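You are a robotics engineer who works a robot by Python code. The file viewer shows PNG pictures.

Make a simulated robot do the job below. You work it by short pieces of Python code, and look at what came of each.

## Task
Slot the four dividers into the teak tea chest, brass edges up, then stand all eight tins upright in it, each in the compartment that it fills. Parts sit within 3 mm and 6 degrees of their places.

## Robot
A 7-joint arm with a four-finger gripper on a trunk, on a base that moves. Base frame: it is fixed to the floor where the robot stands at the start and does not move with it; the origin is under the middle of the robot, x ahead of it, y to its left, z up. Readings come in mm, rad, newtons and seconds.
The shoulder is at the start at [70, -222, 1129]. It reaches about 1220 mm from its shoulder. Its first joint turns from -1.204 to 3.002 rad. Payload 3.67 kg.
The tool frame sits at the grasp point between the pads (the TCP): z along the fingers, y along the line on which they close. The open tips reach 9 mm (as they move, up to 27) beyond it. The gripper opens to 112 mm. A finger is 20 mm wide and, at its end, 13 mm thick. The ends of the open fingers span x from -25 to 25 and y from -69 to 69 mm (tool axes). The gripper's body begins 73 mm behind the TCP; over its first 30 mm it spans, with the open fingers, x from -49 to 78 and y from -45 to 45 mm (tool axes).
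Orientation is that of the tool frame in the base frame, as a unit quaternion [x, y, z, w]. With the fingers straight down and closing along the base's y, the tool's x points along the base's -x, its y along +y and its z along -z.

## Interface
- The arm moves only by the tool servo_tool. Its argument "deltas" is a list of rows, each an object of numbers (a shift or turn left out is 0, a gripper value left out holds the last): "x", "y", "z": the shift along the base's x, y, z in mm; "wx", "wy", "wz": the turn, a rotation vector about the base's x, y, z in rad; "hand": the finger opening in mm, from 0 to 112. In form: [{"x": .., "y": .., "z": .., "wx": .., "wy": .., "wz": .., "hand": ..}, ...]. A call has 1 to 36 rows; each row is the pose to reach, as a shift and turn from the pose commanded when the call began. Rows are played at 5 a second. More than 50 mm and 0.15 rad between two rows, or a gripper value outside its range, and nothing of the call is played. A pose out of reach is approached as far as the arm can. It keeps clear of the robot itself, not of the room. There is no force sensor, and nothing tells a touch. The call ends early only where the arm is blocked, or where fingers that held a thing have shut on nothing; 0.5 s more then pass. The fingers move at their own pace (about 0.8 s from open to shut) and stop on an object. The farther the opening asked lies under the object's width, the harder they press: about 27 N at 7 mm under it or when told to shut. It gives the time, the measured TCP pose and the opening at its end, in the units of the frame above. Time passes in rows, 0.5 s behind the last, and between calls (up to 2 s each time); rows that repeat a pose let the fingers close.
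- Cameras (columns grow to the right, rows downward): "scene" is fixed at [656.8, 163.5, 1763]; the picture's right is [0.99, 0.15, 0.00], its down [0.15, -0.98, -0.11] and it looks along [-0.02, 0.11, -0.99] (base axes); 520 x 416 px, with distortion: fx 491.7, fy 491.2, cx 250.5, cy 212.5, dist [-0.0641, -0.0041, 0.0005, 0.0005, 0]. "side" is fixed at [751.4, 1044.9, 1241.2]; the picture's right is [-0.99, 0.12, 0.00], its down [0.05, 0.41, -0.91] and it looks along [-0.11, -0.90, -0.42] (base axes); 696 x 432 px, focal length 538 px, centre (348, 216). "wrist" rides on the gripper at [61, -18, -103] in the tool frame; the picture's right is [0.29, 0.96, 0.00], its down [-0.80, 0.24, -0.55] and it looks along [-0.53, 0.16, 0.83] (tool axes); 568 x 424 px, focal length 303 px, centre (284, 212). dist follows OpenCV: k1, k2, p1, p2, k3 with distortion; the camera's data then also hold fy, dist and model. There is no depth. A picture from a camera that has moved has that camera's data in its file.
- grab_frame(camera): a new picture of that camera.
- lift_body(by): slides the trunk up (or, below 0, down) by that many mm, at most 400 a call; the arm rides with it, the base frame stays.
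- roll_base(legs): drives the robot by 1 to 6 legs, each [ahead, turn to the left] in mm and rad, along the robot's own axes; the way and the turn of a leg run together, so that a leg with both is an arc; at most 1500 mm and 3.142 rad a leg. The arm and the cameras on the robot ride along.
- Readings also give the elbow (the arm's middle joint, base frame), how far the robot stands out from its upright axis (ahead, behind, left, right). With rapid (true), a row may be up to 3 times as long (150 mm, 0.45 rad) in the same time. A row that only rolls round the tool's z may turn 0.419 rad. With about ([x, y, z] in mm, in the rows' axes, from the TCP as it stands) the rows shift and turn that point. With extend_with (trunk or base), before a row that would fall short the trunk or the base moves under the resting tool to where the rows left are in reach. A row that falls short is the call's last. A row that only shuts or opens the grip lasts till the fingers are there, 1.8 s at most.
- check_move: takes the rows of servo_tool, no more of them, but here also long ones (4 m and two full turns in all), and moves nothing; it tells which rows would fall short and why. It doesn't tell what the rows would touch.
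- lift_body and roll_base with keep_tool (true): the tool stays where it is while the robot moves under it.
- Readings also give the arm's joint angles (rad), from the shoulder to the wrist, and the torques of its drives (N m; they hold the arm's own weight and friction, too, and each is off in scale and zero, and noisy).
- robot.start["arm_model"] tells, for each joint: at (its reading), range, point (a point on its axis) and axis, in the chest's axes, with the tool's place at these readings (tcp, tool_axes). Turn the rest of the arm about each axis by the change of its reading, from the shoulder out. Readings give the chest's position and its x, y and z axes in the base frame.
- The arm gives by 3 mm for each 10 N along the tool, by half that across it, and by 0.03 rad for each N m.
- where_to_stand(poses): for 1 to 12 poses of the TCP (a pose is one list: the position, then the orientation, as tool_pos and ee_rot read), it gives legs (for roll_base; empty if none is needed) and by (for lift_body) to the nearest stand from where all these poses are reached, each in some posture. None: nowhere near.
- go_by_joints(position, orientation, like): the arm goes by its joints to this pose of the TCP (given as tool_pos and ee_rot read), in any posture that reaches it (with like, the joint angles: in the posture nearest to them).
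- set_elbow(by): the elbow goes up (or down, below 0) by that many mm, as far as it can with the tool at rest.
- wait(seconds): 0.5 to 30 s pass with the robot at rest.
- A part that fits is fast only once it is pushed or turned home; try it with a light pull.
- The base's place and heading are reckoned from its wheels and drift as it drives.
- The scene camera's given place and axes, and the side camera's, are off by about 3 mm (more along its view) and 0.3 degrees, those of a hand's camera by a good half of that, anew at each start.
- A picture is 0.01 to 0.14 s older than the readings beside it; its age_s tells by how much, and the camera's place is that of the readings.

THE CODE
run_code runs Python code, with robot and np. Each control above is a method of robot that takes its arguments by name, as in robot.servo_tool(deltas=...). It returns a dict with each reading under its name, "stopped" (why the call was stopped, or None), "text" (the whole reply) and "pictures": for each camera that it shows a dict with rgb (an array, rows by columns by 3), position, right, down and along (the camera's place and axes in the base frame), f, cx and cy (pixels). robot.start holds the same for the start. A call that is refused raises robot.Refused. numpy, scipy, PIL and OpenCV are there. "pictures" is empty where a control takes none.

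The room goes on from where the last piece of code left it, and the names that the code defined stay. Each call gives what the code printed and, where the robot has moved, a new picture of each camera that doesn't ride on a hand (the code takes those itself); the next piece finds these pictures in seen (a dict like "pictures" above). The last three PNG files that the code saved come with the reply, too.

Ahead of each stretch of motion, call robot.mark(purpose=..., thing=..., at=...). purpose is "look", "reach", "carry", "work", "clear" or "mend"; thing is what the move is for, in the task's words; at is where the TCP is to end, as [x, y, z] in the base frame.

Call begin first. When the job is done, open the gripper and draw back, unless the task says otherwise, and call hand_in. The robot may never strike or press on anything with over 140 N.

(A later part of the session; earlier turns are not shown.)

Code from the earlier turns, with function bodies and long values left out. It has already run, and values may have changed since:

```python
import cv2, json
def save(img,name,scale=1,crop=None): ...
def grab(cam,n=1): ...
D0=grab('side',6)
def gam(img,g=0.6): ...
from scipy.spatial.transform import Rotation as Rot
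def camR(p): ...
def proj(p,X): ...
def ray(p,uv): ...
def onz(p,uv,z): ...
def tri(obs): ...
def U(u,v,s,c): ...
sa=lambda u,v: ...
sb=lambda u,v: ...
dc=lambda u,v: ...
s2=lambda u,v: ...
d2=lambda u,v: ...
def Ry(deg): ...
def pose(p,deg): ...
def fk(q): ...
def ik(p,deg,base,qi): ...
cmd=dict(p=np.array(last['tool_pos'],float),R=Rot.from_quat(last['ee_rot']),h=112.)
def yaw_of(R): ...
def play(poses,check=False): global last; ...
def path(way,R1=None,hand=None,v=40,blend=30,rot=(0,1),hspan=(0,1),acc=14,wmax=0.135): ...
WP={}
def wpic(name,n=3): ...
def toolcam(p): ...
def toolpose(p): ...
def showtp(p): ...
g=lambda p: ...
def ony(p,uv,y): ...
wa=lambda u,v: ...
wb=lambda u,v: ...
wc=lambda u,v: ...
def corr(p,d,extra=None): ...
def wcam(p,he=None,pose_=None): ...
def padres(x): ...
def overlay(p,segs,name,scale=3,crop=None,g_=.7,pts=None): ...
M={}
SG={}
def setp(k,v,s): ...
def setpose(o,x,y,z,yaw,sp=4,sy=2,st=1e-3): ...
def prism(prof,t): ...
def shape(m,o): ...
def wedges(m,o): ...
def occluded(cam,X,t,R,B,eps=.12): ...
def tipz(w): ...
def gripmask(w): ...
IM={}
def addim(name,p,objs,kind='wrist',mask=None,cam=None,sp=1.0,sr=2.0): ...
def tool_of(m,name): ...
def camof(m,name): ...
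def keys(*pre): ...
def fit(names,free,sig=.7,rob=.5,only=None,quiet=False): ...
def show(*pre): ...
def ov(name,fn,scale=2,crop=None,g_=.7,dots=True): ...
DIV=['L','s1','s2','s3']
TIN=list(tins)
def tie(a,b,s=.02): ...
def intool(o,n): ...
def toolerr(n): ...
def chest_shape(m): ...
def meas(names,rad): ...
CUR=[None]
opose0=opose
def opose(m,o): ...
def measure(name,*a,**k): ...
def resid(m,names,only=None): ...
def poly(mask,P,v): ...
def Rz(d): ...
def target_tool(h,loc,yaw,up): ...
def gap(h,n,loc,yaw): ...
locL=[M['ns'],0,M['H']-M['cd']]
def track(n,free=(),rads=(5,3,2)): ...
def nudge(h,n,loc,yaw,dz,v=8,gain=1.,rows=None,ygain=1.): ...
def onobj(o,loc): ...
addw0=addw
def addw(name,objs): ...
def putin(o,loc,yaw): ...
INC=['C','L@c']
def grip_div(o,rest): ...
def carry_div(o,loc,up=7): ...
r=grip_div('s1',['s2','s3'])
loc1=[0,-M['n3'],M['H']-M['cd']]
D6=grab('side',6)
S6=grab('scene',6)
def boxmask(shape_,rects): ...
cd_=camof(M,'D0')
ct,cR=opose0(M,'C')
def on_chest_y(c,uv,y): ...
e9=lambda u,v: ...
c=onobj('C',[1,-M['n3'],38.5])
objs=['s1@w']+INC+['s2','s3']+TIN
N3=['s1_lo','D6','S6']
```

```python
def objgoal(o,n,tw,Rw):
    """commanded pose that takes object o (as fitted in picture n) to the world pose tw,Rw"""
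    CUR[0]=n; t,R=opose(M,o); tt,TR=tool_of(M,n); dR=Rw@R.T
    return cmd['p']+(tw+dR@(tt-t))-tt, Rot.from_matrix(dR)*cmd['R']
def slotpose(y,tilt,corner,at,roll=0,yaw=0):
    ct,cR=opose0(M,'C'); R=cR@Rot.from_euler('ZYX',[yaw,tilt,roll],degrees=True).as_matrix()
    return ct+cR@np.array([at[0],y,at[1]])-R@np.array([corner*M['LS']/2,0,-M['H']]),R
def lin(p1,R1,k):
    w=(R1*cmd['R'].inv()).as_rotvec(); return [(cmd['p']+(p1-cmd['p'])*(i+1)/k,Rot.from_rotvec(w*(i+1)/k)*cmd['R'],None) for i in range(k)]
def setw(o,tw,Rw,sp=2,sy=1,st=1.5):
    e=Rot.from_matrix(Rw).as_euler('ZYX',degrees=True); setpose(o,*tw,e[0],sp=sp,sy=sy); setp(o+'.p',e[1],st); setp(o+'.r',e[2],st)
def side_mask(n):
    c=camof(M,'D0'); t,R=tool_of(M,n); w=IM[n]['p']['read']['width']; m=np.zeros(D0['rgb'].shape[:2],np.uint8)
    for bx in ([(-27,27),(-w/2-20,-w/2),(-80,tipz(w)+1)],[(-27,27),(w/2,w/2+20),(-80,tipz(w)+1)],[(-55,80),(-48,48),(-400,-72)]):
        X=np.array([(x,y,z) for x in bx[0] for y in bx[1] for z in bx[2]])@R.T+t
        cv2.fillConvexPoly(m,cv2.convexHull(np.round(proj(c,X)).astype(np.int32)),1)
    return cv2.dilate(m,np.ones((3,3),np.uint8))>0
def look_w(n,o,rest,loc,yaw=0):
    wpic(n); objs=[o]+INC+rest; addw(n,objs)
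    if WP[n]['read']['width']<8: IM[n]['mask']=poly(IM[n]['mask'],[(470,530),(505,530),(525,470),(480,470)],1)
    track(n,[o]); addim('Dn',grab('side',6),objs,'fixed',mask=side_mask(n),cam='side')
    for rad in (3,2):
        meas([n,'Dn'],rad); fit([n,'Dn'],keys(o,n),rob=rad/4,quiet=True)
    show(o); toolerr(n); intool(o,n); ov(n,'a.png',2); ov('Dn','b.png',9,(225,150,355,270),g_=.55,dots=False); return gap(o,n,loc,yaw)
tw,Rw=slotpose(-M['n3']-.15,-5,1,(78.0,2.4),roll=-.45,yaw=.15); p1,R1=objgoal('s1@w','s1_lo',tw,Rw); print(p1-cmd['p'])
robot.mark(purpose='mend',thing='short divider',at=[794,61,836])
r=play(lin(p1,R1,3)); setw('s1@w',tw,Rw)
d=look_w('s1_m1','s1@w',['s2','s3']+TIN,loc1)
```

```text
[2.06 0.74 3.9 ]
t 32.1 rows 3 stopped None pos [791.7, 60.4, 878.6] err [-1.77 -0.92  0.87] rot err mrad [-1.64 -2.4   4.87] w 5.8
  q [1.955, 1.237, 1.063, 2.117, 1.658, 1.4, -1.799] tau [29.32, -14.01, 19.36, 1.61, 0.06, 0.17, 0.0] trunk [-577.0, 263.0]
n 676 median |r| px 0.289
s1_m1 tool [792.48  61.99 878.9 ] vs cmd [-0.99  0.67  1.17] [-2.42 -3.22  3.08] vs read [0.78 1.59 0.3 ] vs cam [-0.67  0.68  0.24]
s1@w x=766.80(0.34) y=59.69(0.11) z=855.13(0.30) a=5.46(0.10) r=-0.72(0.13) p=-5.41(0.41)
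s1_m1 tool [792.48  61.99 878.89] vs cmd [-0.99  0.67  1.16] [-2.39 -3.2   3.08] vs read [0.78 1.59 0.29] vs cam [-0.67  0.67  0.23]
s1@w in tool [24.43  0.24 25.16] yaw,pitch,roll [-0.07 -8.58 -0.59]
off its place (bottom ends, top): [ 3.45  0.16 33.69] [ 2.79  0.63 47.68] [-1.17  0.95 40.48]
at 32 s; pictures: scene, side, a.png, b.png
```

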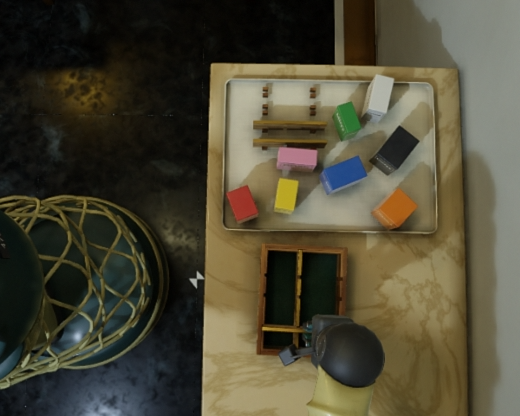

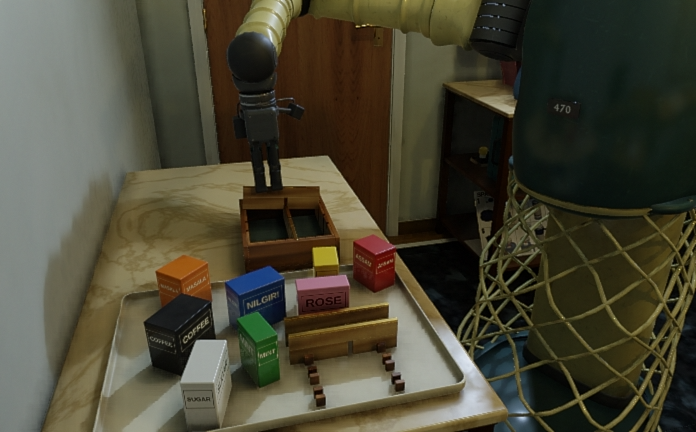

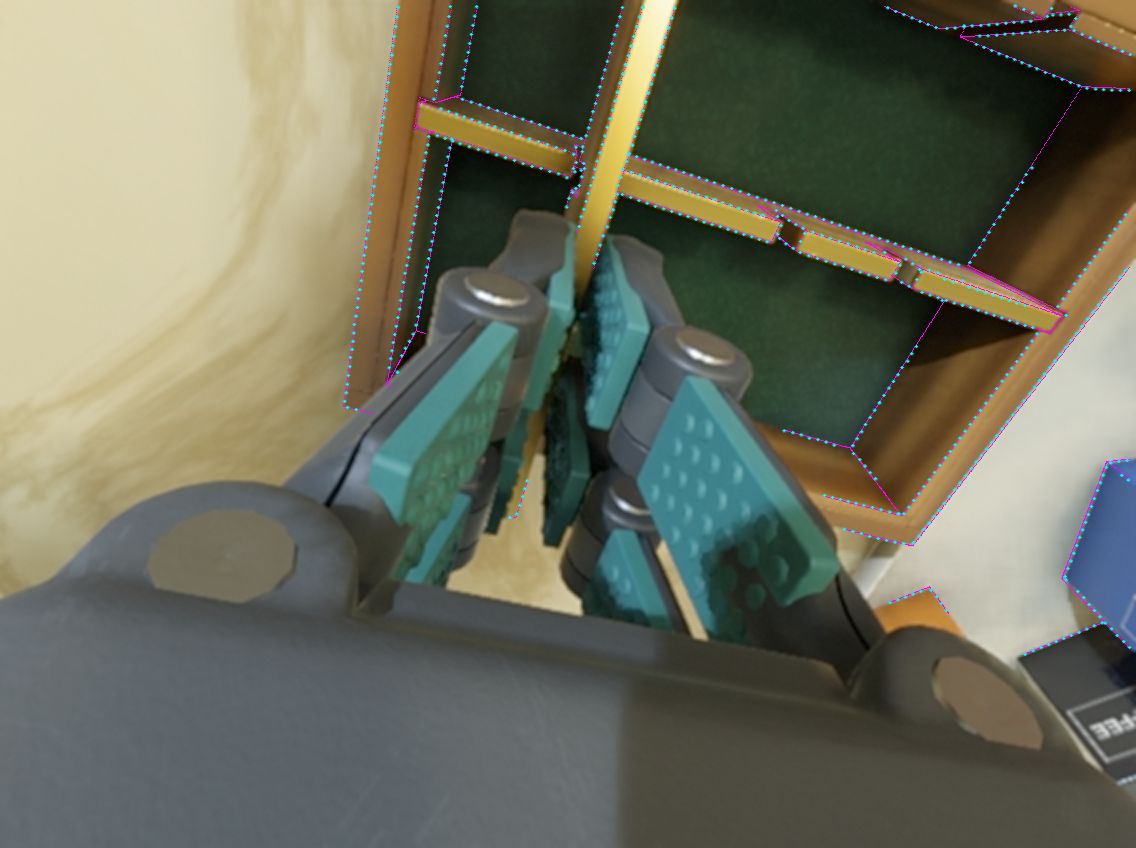

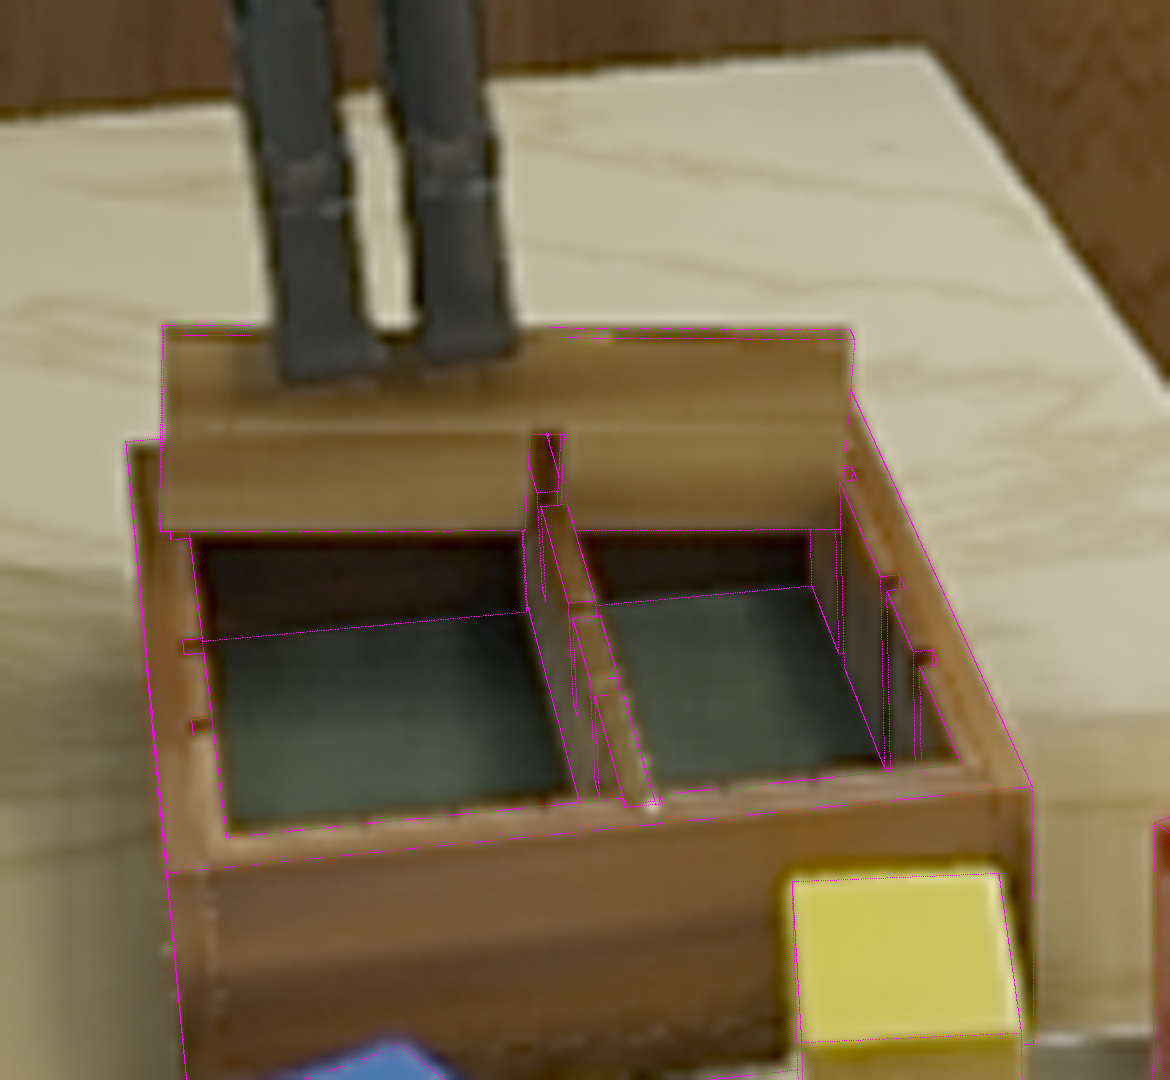

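```python
tw,Rw=slotpose(-M['n3']+.3,-2,1,(74.35,1.3),roll=-.7,yaw=.18); p1,R1=objgoal('s1@w','s1_m1',tw,Rw); print(p1-cmd['p'])
r=play(lin(p1,R1,3)); setw('s1@w',tw,Rw)
d=look_w('s1_m2','s1@w',['s2','s3']+TIN,loc1)
```

```text
[ 1.11 -0.23  2.2 ]
t 33.1 rows 3 stopped None pos [794.7, 61.1, 880.6] err [0.12 0.02 0.67] rot err mrad [ 0.72 -1.61 -1.08] w 5.8
  q [1.951, 1.229, 1.066, 2.082, 1.723, 1.414, -1.836] tau [30.49, -13.9, 18.93, 1.93, 0.09, 0.12, 0.12] trunk [-577.0, 263.0]
n 661 median |r| px 0.307
s1_m2 tool [794.7   61.55 880.35] vs cmd [0.12 0.47 0.42] [-1.81 -3.81  1.75] vs read [ 0.    0.45 -0.25] vs cam [-0.61  1.    0.1 ]
s1@w x=767.84(0.42) y=59.20(0.11) z=858.29(0.31) a=5.39(0.10) r=-0.70(0.13) p=-1.89(0.42)
s1_m2 tool [794.7   61.55 880.35] vs cmd [0.12 0.47 0.42] [-1.79 -3.78  1.75] vs read [ 0.    0.45 -0.25] vs cam [-0.61  0.99  0.1 ]
s1@w in tool [24.27  0.24 24.99] yaw,pitch,roll [-0.05 -8.43 -0.61]
off its place (bottom ends, top): [ 1.37 -0.33 41.22] [ 1.29 -0.03 46.11] [-0.18  0.37 43.63]
at 33 s; pictures: scene, side, a.png, b.png
```

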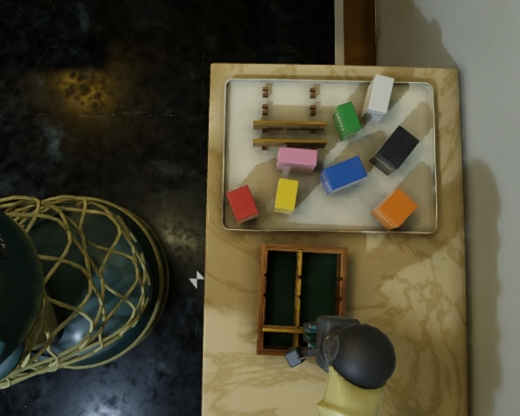

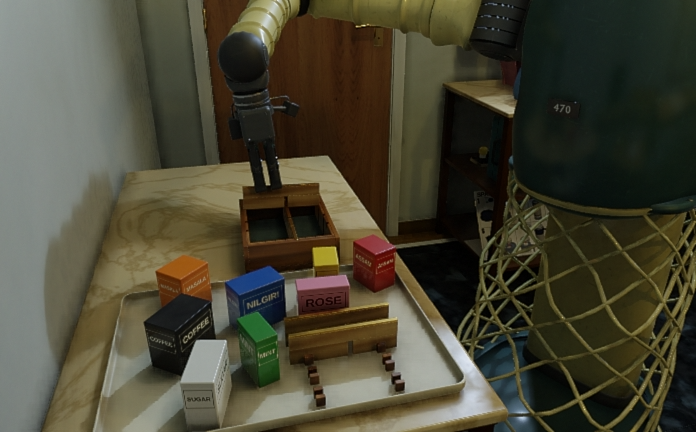

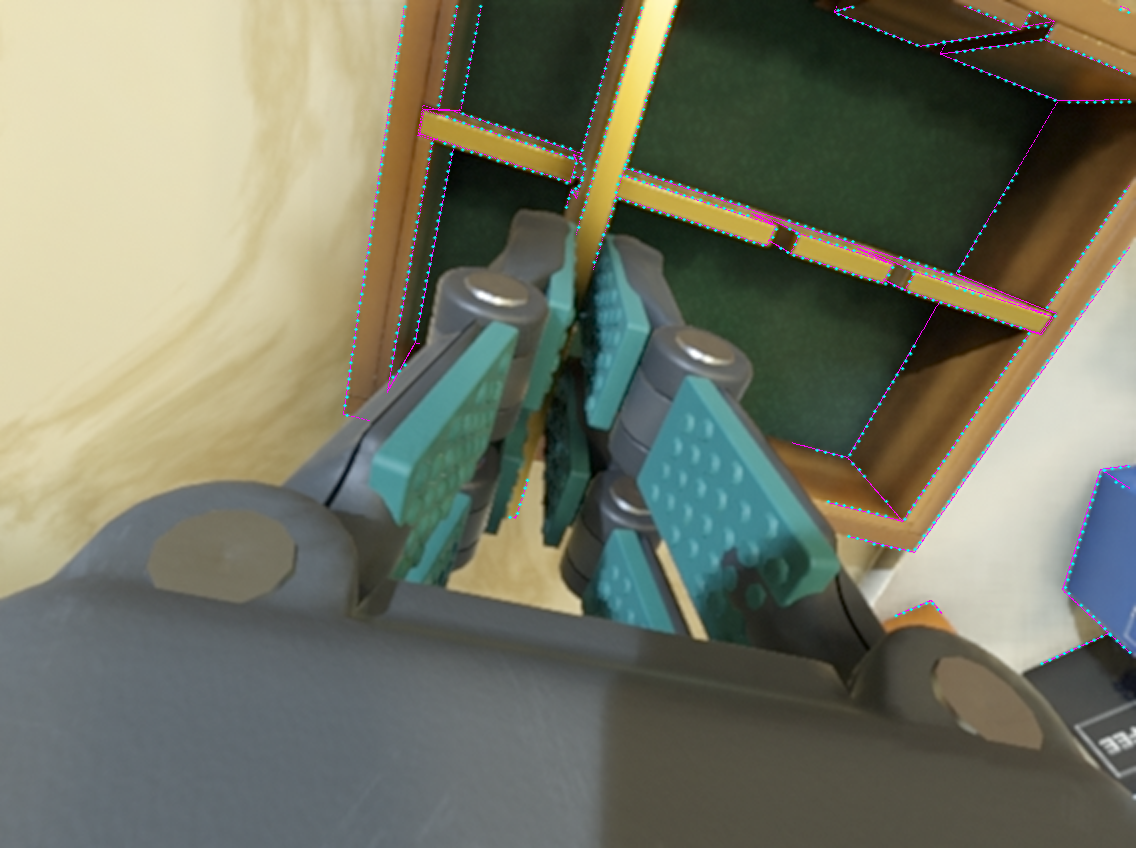

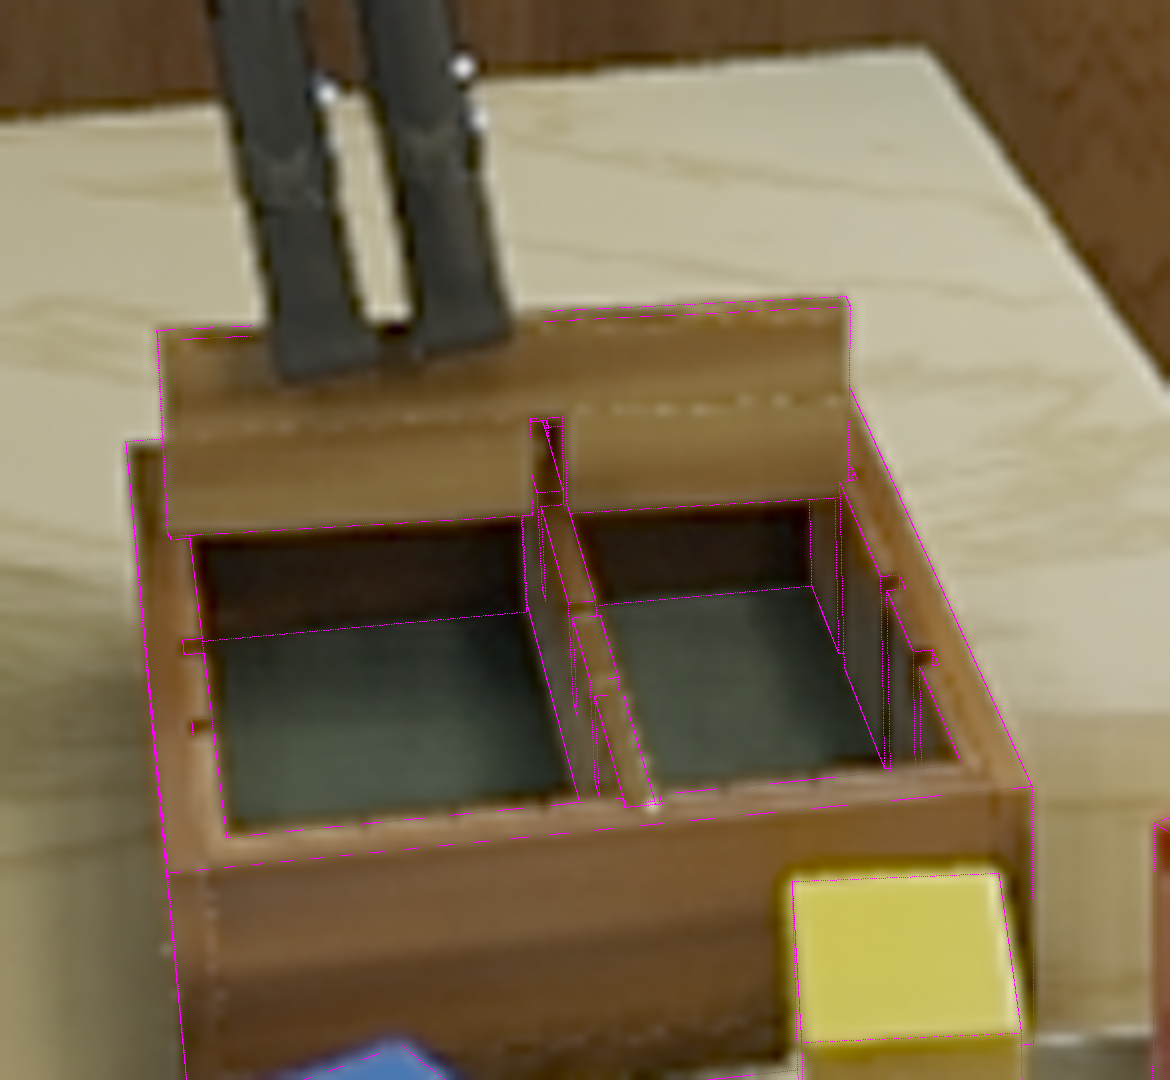

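```python
rows=[]
for tl,x,z in ((-1.4,74.3,.7),(-.7,74.3,-1.8),(0,74.3,-5)):
    tw,Rw=slotpose(-M['n3']+.1,tl,1,(x,z),roll=-.7,yaw=.11); p1,R1=objgoal('s1@w','s1_m2',tw,Rw); rows.append((p1,R1,None))
r=play(rows); setw('s1@w',tw,Rw)
d=look_w('s1_m3','s1@w',['s2','s3']+TIN,loc1)
```

```text
t 34.1 rows 3 stopped None pos [795.1, 62.1, 875.1] err [-0.39  0.79 -0.87] rot err mrad [-1.46 -2.56  1.31] w 5.8
  q [1.943, 1.222, 1.063, 2.063, 1.751, 1.415, -1.854] tau [30.6, -13.9, 18.7, 1.87, 0.22, 0.1, 0.01] trunk [-577.0, 263.0]
n 581 median |r| px 0.229
s1_m3 tool [794.94  61.96 875.61] vs cmd [-0.56  0.65 -0.37] [-1.97 -3.45  0.72] vs read [-0.16 -0.14  0.51] vs cam [-0.58  0.69  0.2 ]
s1@w x=767.38(0.42) y=59.56(0.11) z=854.53(0.30) a=5.32(0.10) r=-0.69(0.13) p=0.18(0.38)
s1_m3 tool [794.94  61.96 875.61] vs cmd [-0.55  0.65 -0.37] [-1.97 -3.45  0.72] vs read [-0.16 -0.14  0.51] vs cam [-0.58  0.69  0.2 ]
s1@w in tool [24.26  0.22 24.91] yaw,pitch,roll [-0.06 -8.28 -0.59]
off its place (bottom ends, top): [-0.74  0.16 40.11] [-0.74  0.27 39.65] [-0.6   0.76 39.88]
at 34 s; pictures: scene, side, a.png, b.png
```

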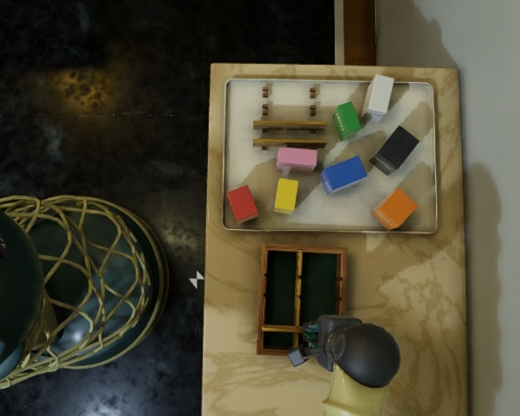

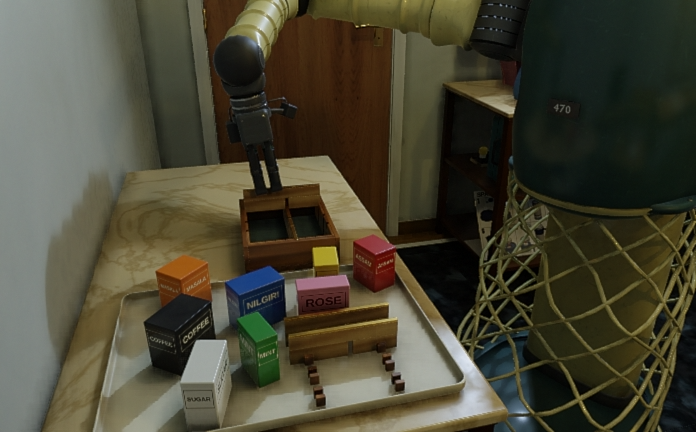

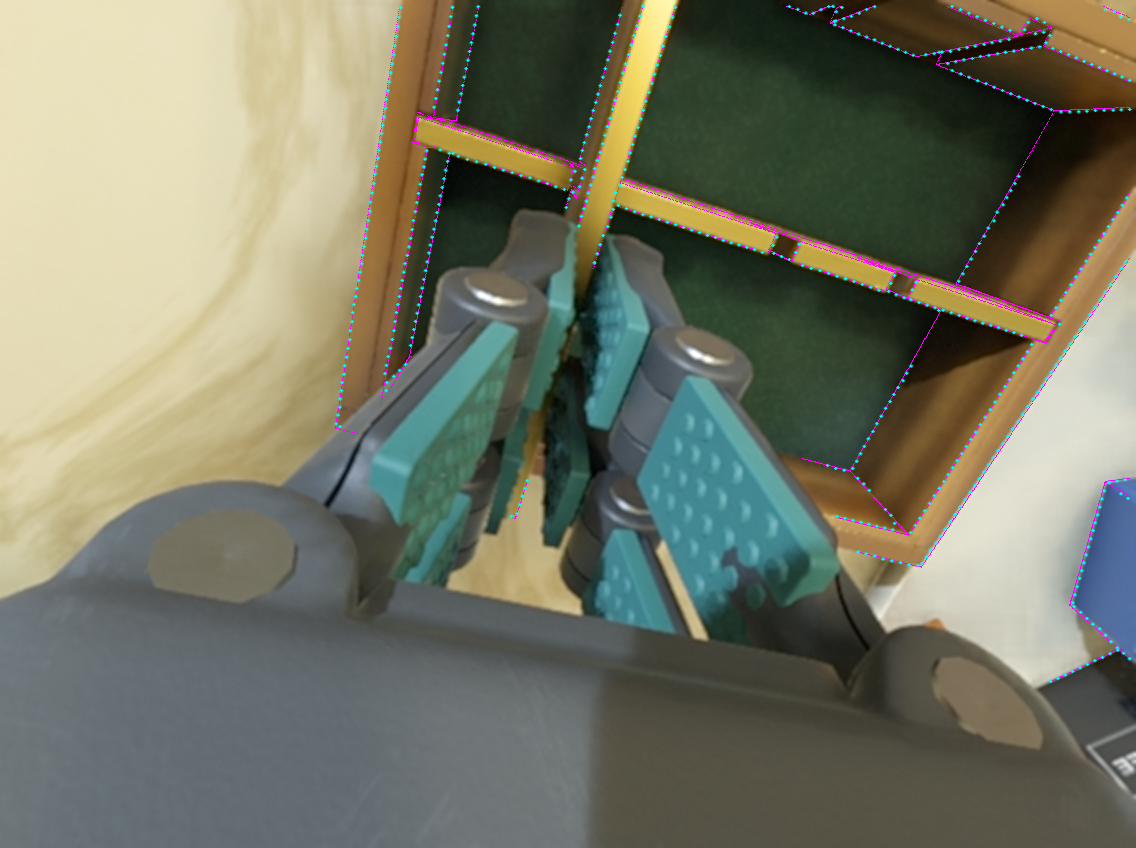

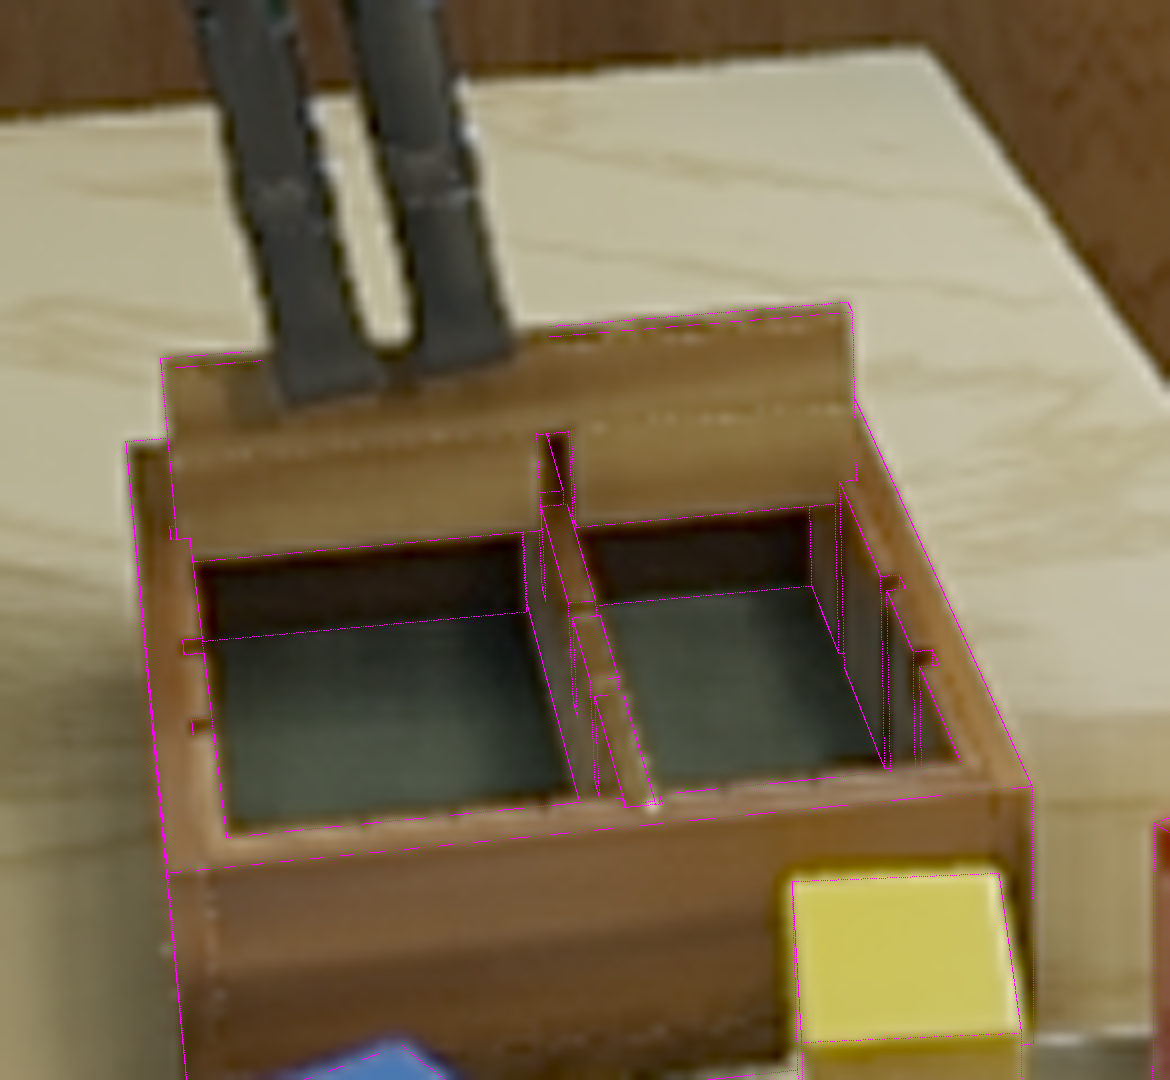

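```python
robot.mark(purpose='work',thing='short divider',at=[796.3,61,835.2])
dv=cR@np.array([.8,-.45,-40.7])
r=play(path([cmd['p']+dv],v=8,acc=4)); t_,R_=opose0(M,'s1@w'); setw('s1@w',t_+dv+[0,0,.8],R_)
d=look_w('s1_home','s1@w',['s2','s3']+TIN,loc1)
```

```text
t 35.7 rows 7 stopped None pos [796.8, 62.4, 836.6] err [0.47 1.46 1.33] rot err mrad [-1.46 -2.56  1.31] w 5.8
  q [1.897, 1.206, 1.031, 2.047, 1.714, 1.353, -1.859] tau [31.5, -11.6, 19.64, 0.47, -0.59, -0.45, -0.11] trunk [-577.0, 263.0]
n 504 median |r| px 0.242
s1_home tool [796.4   62.3  837.24] vs cmd [0.07 1.36 1.96] [-1.58 -2.78 -1.5 ] vs read [-0.4  -0.1   0.64] vs cam [-0.78  0.35  0.95]
s1@w x=768.75(0.74) y=59.96(0.14) z=816.49(0.65) a=5.37(0.13) r=-0.68(0.15) p=0.02(0.73)
s1_home tool [796.4   62.3  837.24] vs cmd [0.07 1.36 1.97] [-1.62 -2.71 -1.52] vs read [-0.4  -0.1   0.64] vs cam [-0.78  0.35  0.96]
s1@w in tool [24.38  0.22 24.62] yaw,pitch,roll [ 0.12 -8.47 -0.63]
off its place (bottom ends, top): [0.78 0.38 1.87] [0.78 0.62 1.81] [0.8  1.04 1.84]
at 36 s; pictures: scene, side, a.png, b.png
```

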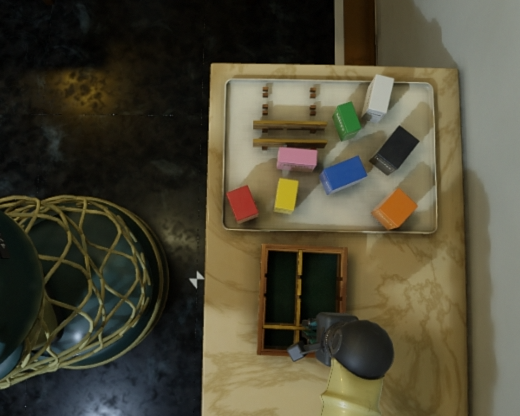

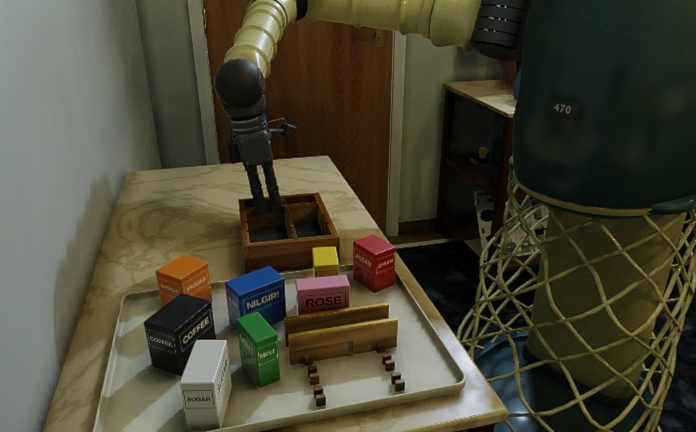

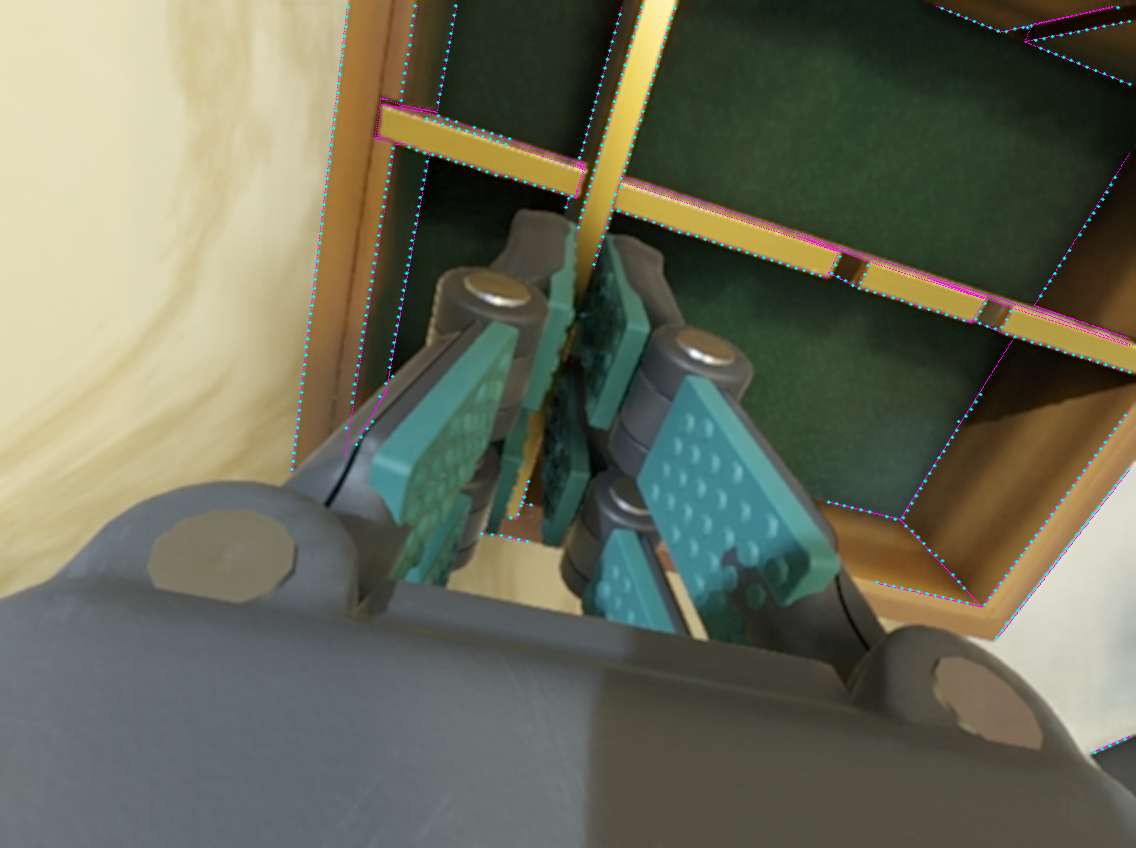

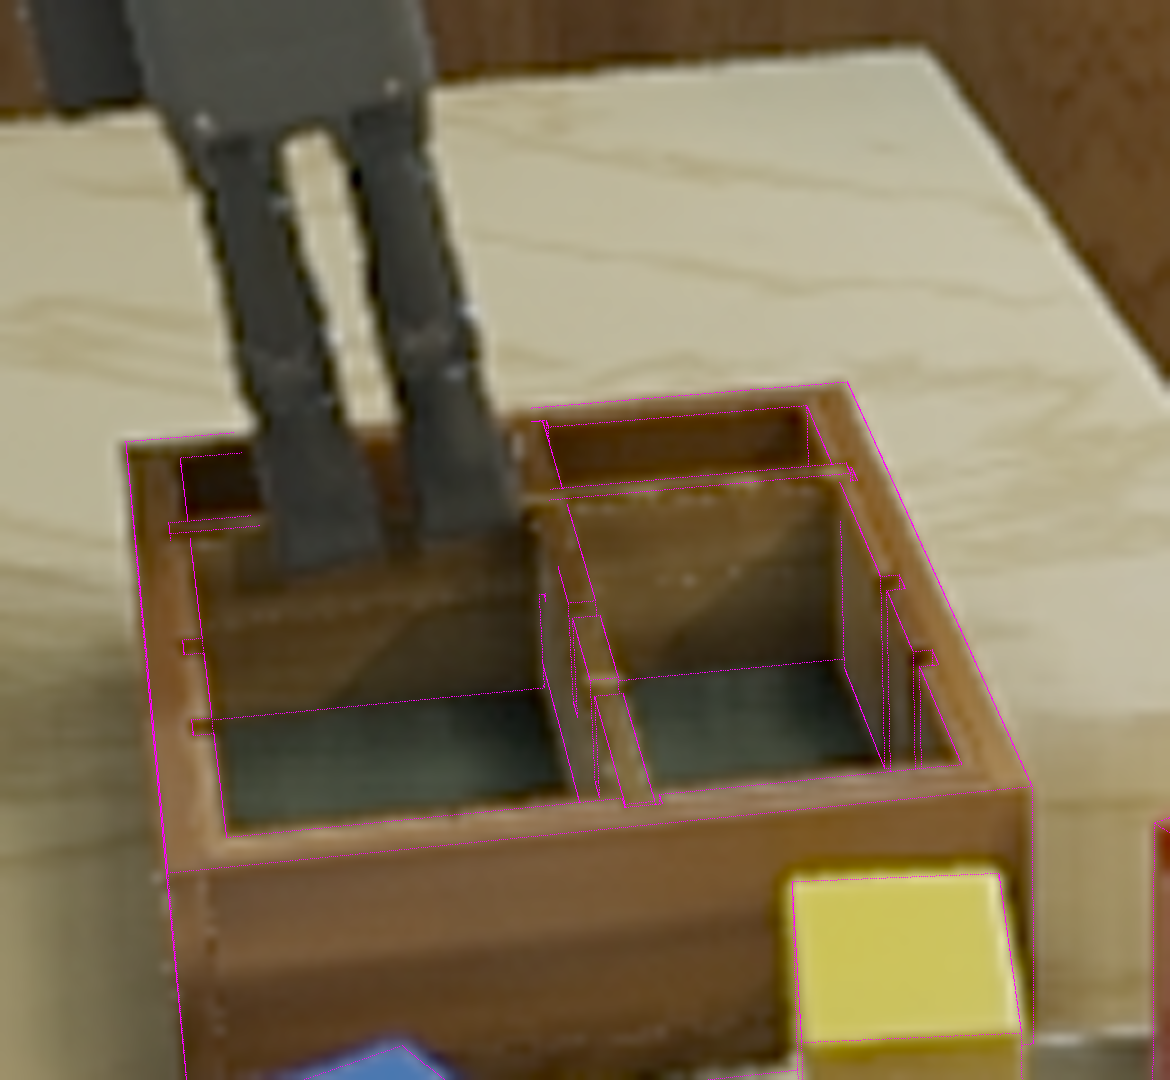

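```python
robot.mark(purpose='clear',thing='short divider',at=[796,61,880])
r=play([(cmd['p'],cmd['R'],24)])
putin('s1',loc1,0); setp('s1@c.z',M['s1@c.z']+.7,2); INC=['C','L@c','s1@c']
p=wpic('s1_rel',4); addw('s1_rel',INC+TIN); track('s1_rel',['s1@c','L@c']); gap('s1@c','s1_rel',loc1,0); gap('L@c','s1_rel',locL,-90)
save(gam(p['flt'],.7),'a.png',10,(250,50,360,150)); save(gam(WP['s1_home']['flt'],.7),'b.png',10,(250,50,360,150))
# the rack's pegs
save(gam(WP['s1_pre']['flt'],.7),'c.png',12,(370,0,470,60))
```

```text
t 36.4 rows 1 stopped None pos [799.1, 62.4, 837.0] err [2.77 1.46 1.73] rot err mrad [-1.46 -2.56  1.31] w 23.8
  q [1.895, 1.206, 1.03, 2.046, 1.714, 1.353, -1.862] tau [31.49, -12.16, 19.28, 3.05, 0.11, 0.26, 0.07] trunk [-577.0, 263.0]
n 526 median |r| px 0.2
s1_rel tool [797.62  61.98 836.15] vs cmd [1.29 1.04 0.87] [ 0.46 -0.95 -0.17] vs read [-1.48 -0.42 -0.85] vs cam [-0.61  0.17  0.51]
off its place (bottom ends, top): [-0.2   0.21  3.6 ] [-0.2   0.31  3.6 ] [-0.2   0.26  3.6 ]
off its place (bottom ends, top): [ 0.6   0.28 -0.03] [ 0.63  0.28 -0.03] [ 0.61  0.28 -0.03]
at 36 s; pictures: scene, side, a.png, b.png, c.png
```

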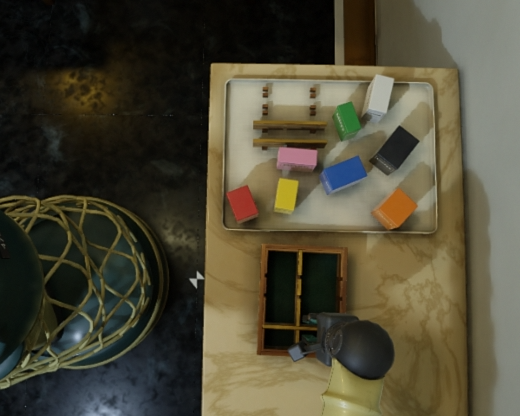

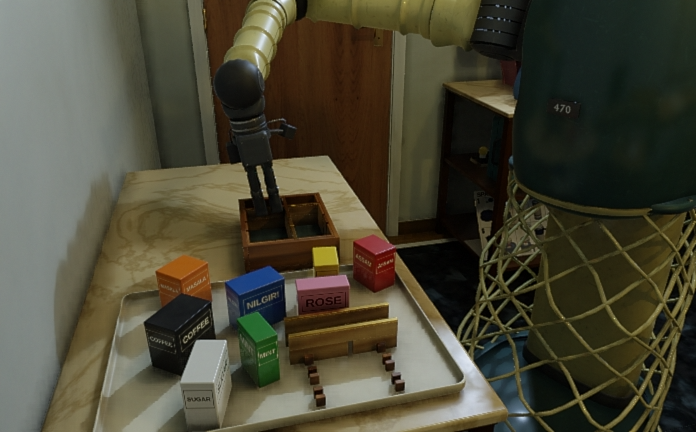

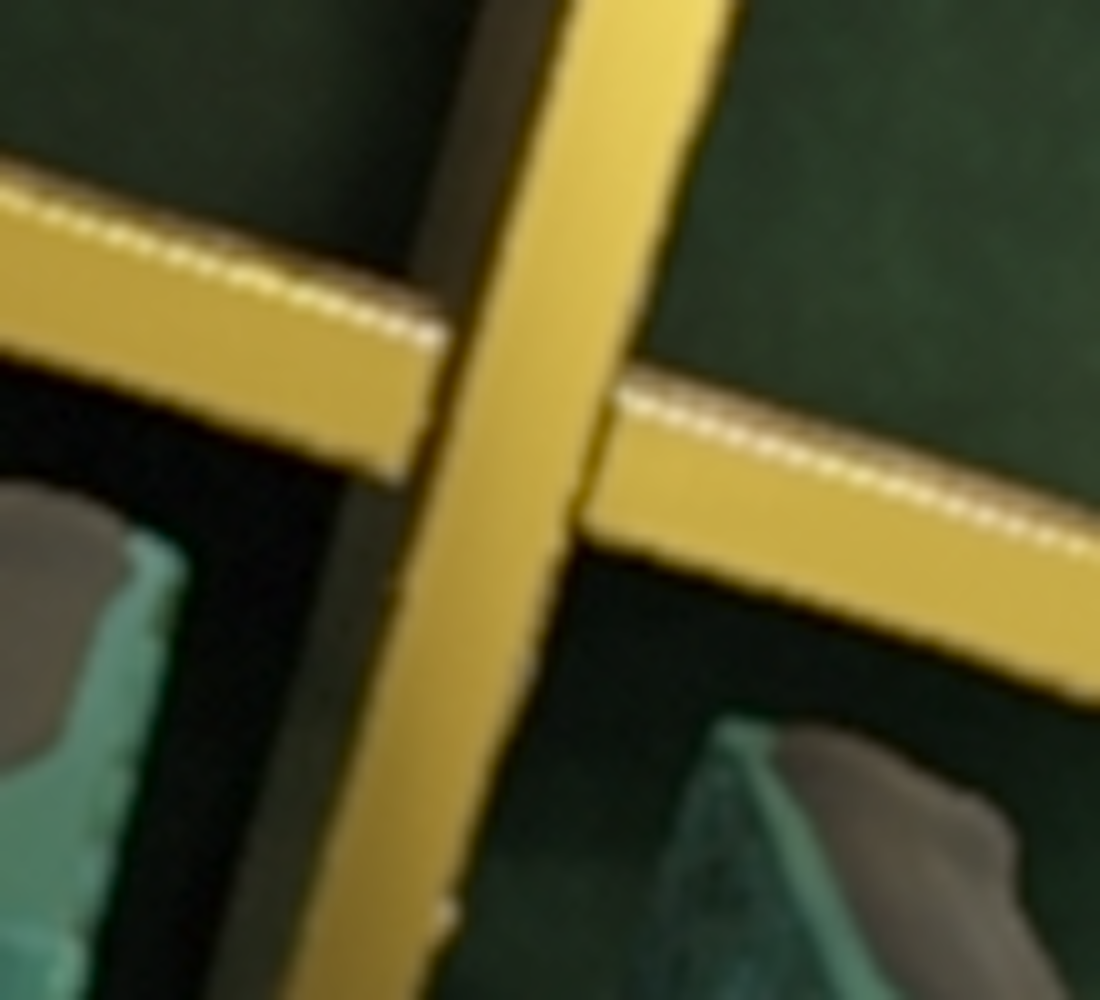

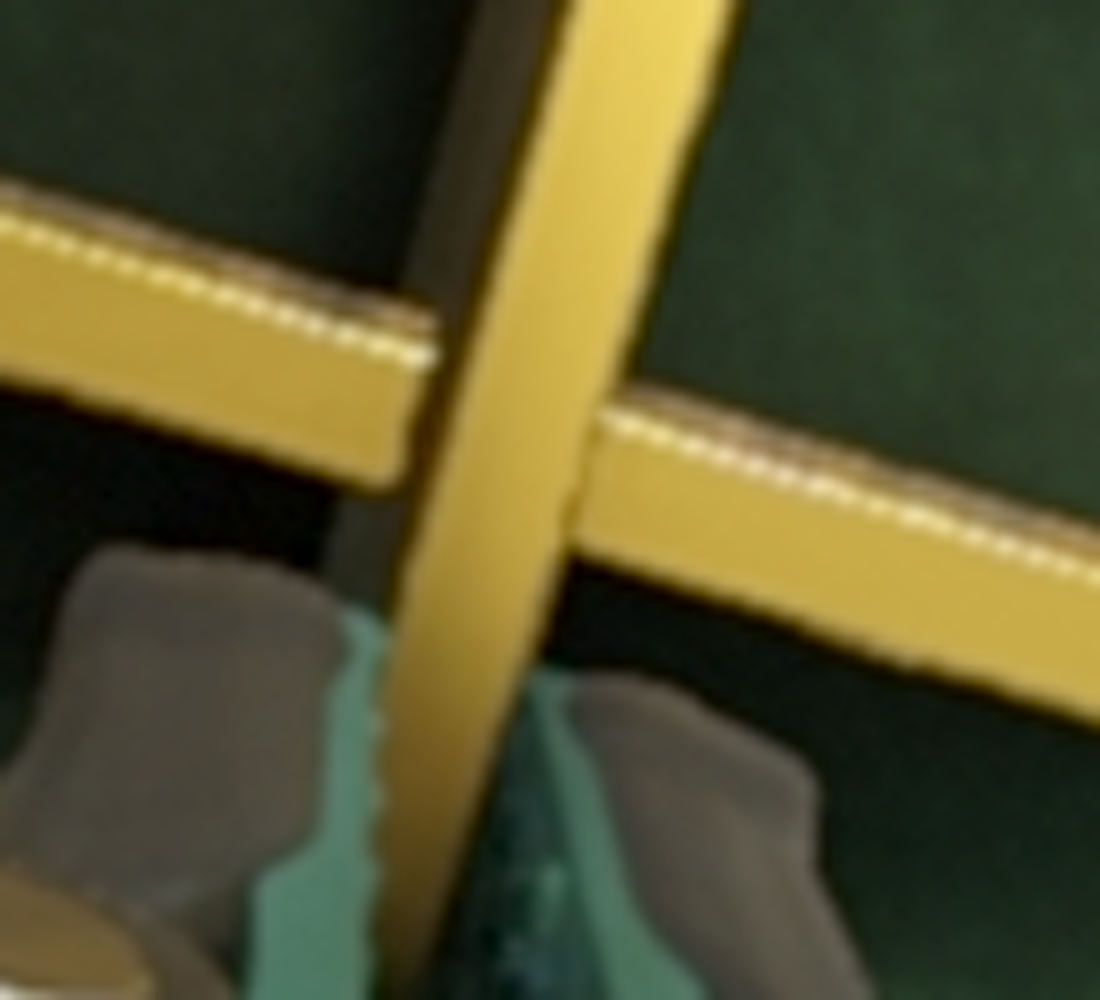

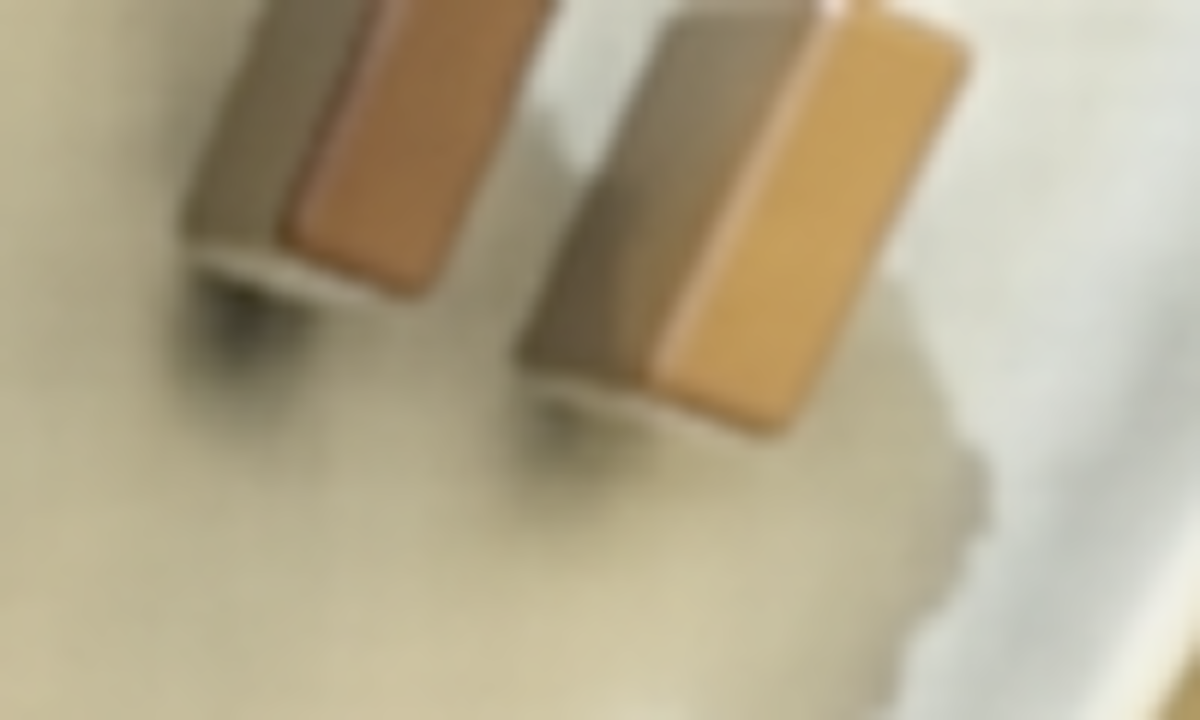

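```python
putin('s1',loc1,0); setp('s1@c.z',M['s1@c.z']+.5,2)
addim('Dn',grab('side',8),INC+['s2','s3']+TIN,'fixed',mask=side_mask('s1_rel'),cam='side')
for i in range(2): meas(['Dn'],2); fit(['Dn'],['s1@c.z'])
gap('s1@c','s1_rel',loc1,0); show('s1@c'); save(gam(IM['Dn']['p']['flt'],.55),'b.png',11,(230,185,345,270))
c=camof(M,'s1_pre'); e12=lambda u,v:U(u,v,12,(370,0))
tL,RL=opose0(M,'L')
for uv,z in [((180,240),763),((515,368),763),((283,245),775),((432,298),775),((648,392),775),((795,436),775)]: print((onz(c,e12(*uv),z)-tL)@RL)
```

```text
n 888 median |r| px 0.246
n 888 median |r| px 0.246
off its place (bottom ends, top): [-0.    0.   -0.02] [-0.    0.   -0.02] [-0.    0.   -0.02]
s1@c x=768.05(0.60) y=58.85(0.13) z=814.64(0.65) a=5.28(0.07)
[-43.83  -9.42 -45.39]
[-43.83   4.17 -45.39]
[-44.    -9.37 -33.39]
[-44.11  -3.87 -33.39]
[-43.82   4.5  -33.39]
[-44.14   9.98 -33.39]
at 36 s; pictures: b.png
```

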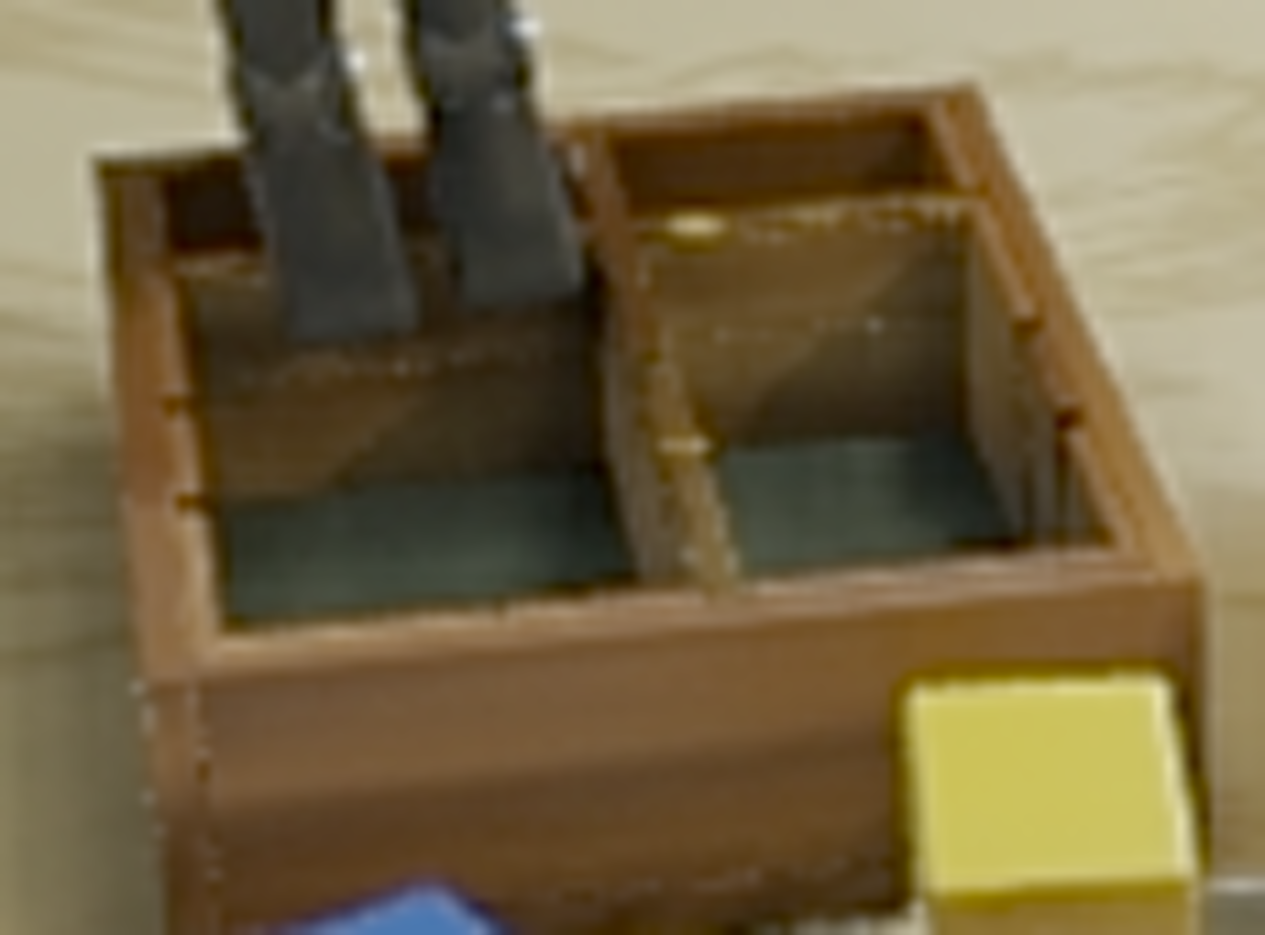

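```python
putin('s1',loc1,0)
gp=onobj('s2',[24,0,7.5])-[1.3,.2,-.5]; p0=cmd['p'].copy()
robot.mark(purpose='reach',thing='short divider',at=[float(v) for v in gp])
pp=path([[p0[0],p0[1],900],[gp[0],gp[1],903],gp+[0,0,3]],Ry(7.5),blend=[35,38],rot=(.08,.8),acc=9); pp+=[(gp,pp[-1][1],None)]
r=play(pp)
p=wpic('s2_pre'); addw('s2_pre',['s2','s3']+TIN); track('s2_pre'); track('s2_pre',['s2.x','s2.y'],(2,)); intool('s2','s2_pre'); show('s2'); ov('s2_pre','a.png',2)
```

```text
t 40.5 rows 19 stopped None pos [716.8, 461.8, 816.1] err [ 0.93  2.07 -0.29] rot err mrad [-0.13  2.   -2.82] w 23.8
  q [1.749, 0.417, 1.152, 1.665, 1.712, 1.213, -1.48] tau [48.68, -2.48, 19.08, -0.32, -0.12, 0.12, 0.08] trunk [-577.0, 263.0]
n 389 median |r| px 0.367
s2_pre tool [716.72 461.4  815.04] vs cmd [ 0.85  1.67 -1.35] [ 1.27  2.56 -2.97] vs read [-0.08 -0.4  -1.06] vs cam [-0.33  0.32 -1.27]
n 371 median |r| px 0.357
s2_pre tool [716.69 461.46 815.07] vs cmd [ 0.83  1.73 -1.32] [ 0.95  2.41 -3.44] vs read [-0.11 -0.34 -1.03] vs cam [-0.35  0.37 -1.24]
s2 in tool [24.13 -1.6   6.73] yaw,pitch,roll [ 0.15 -0.13 -0.07]
s2 x=692.95(0.37) y=456.81(0.09) z=808.39(0.80) a=7.46(0.09)
at 41 s; pictures: scene, side, a.png
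```

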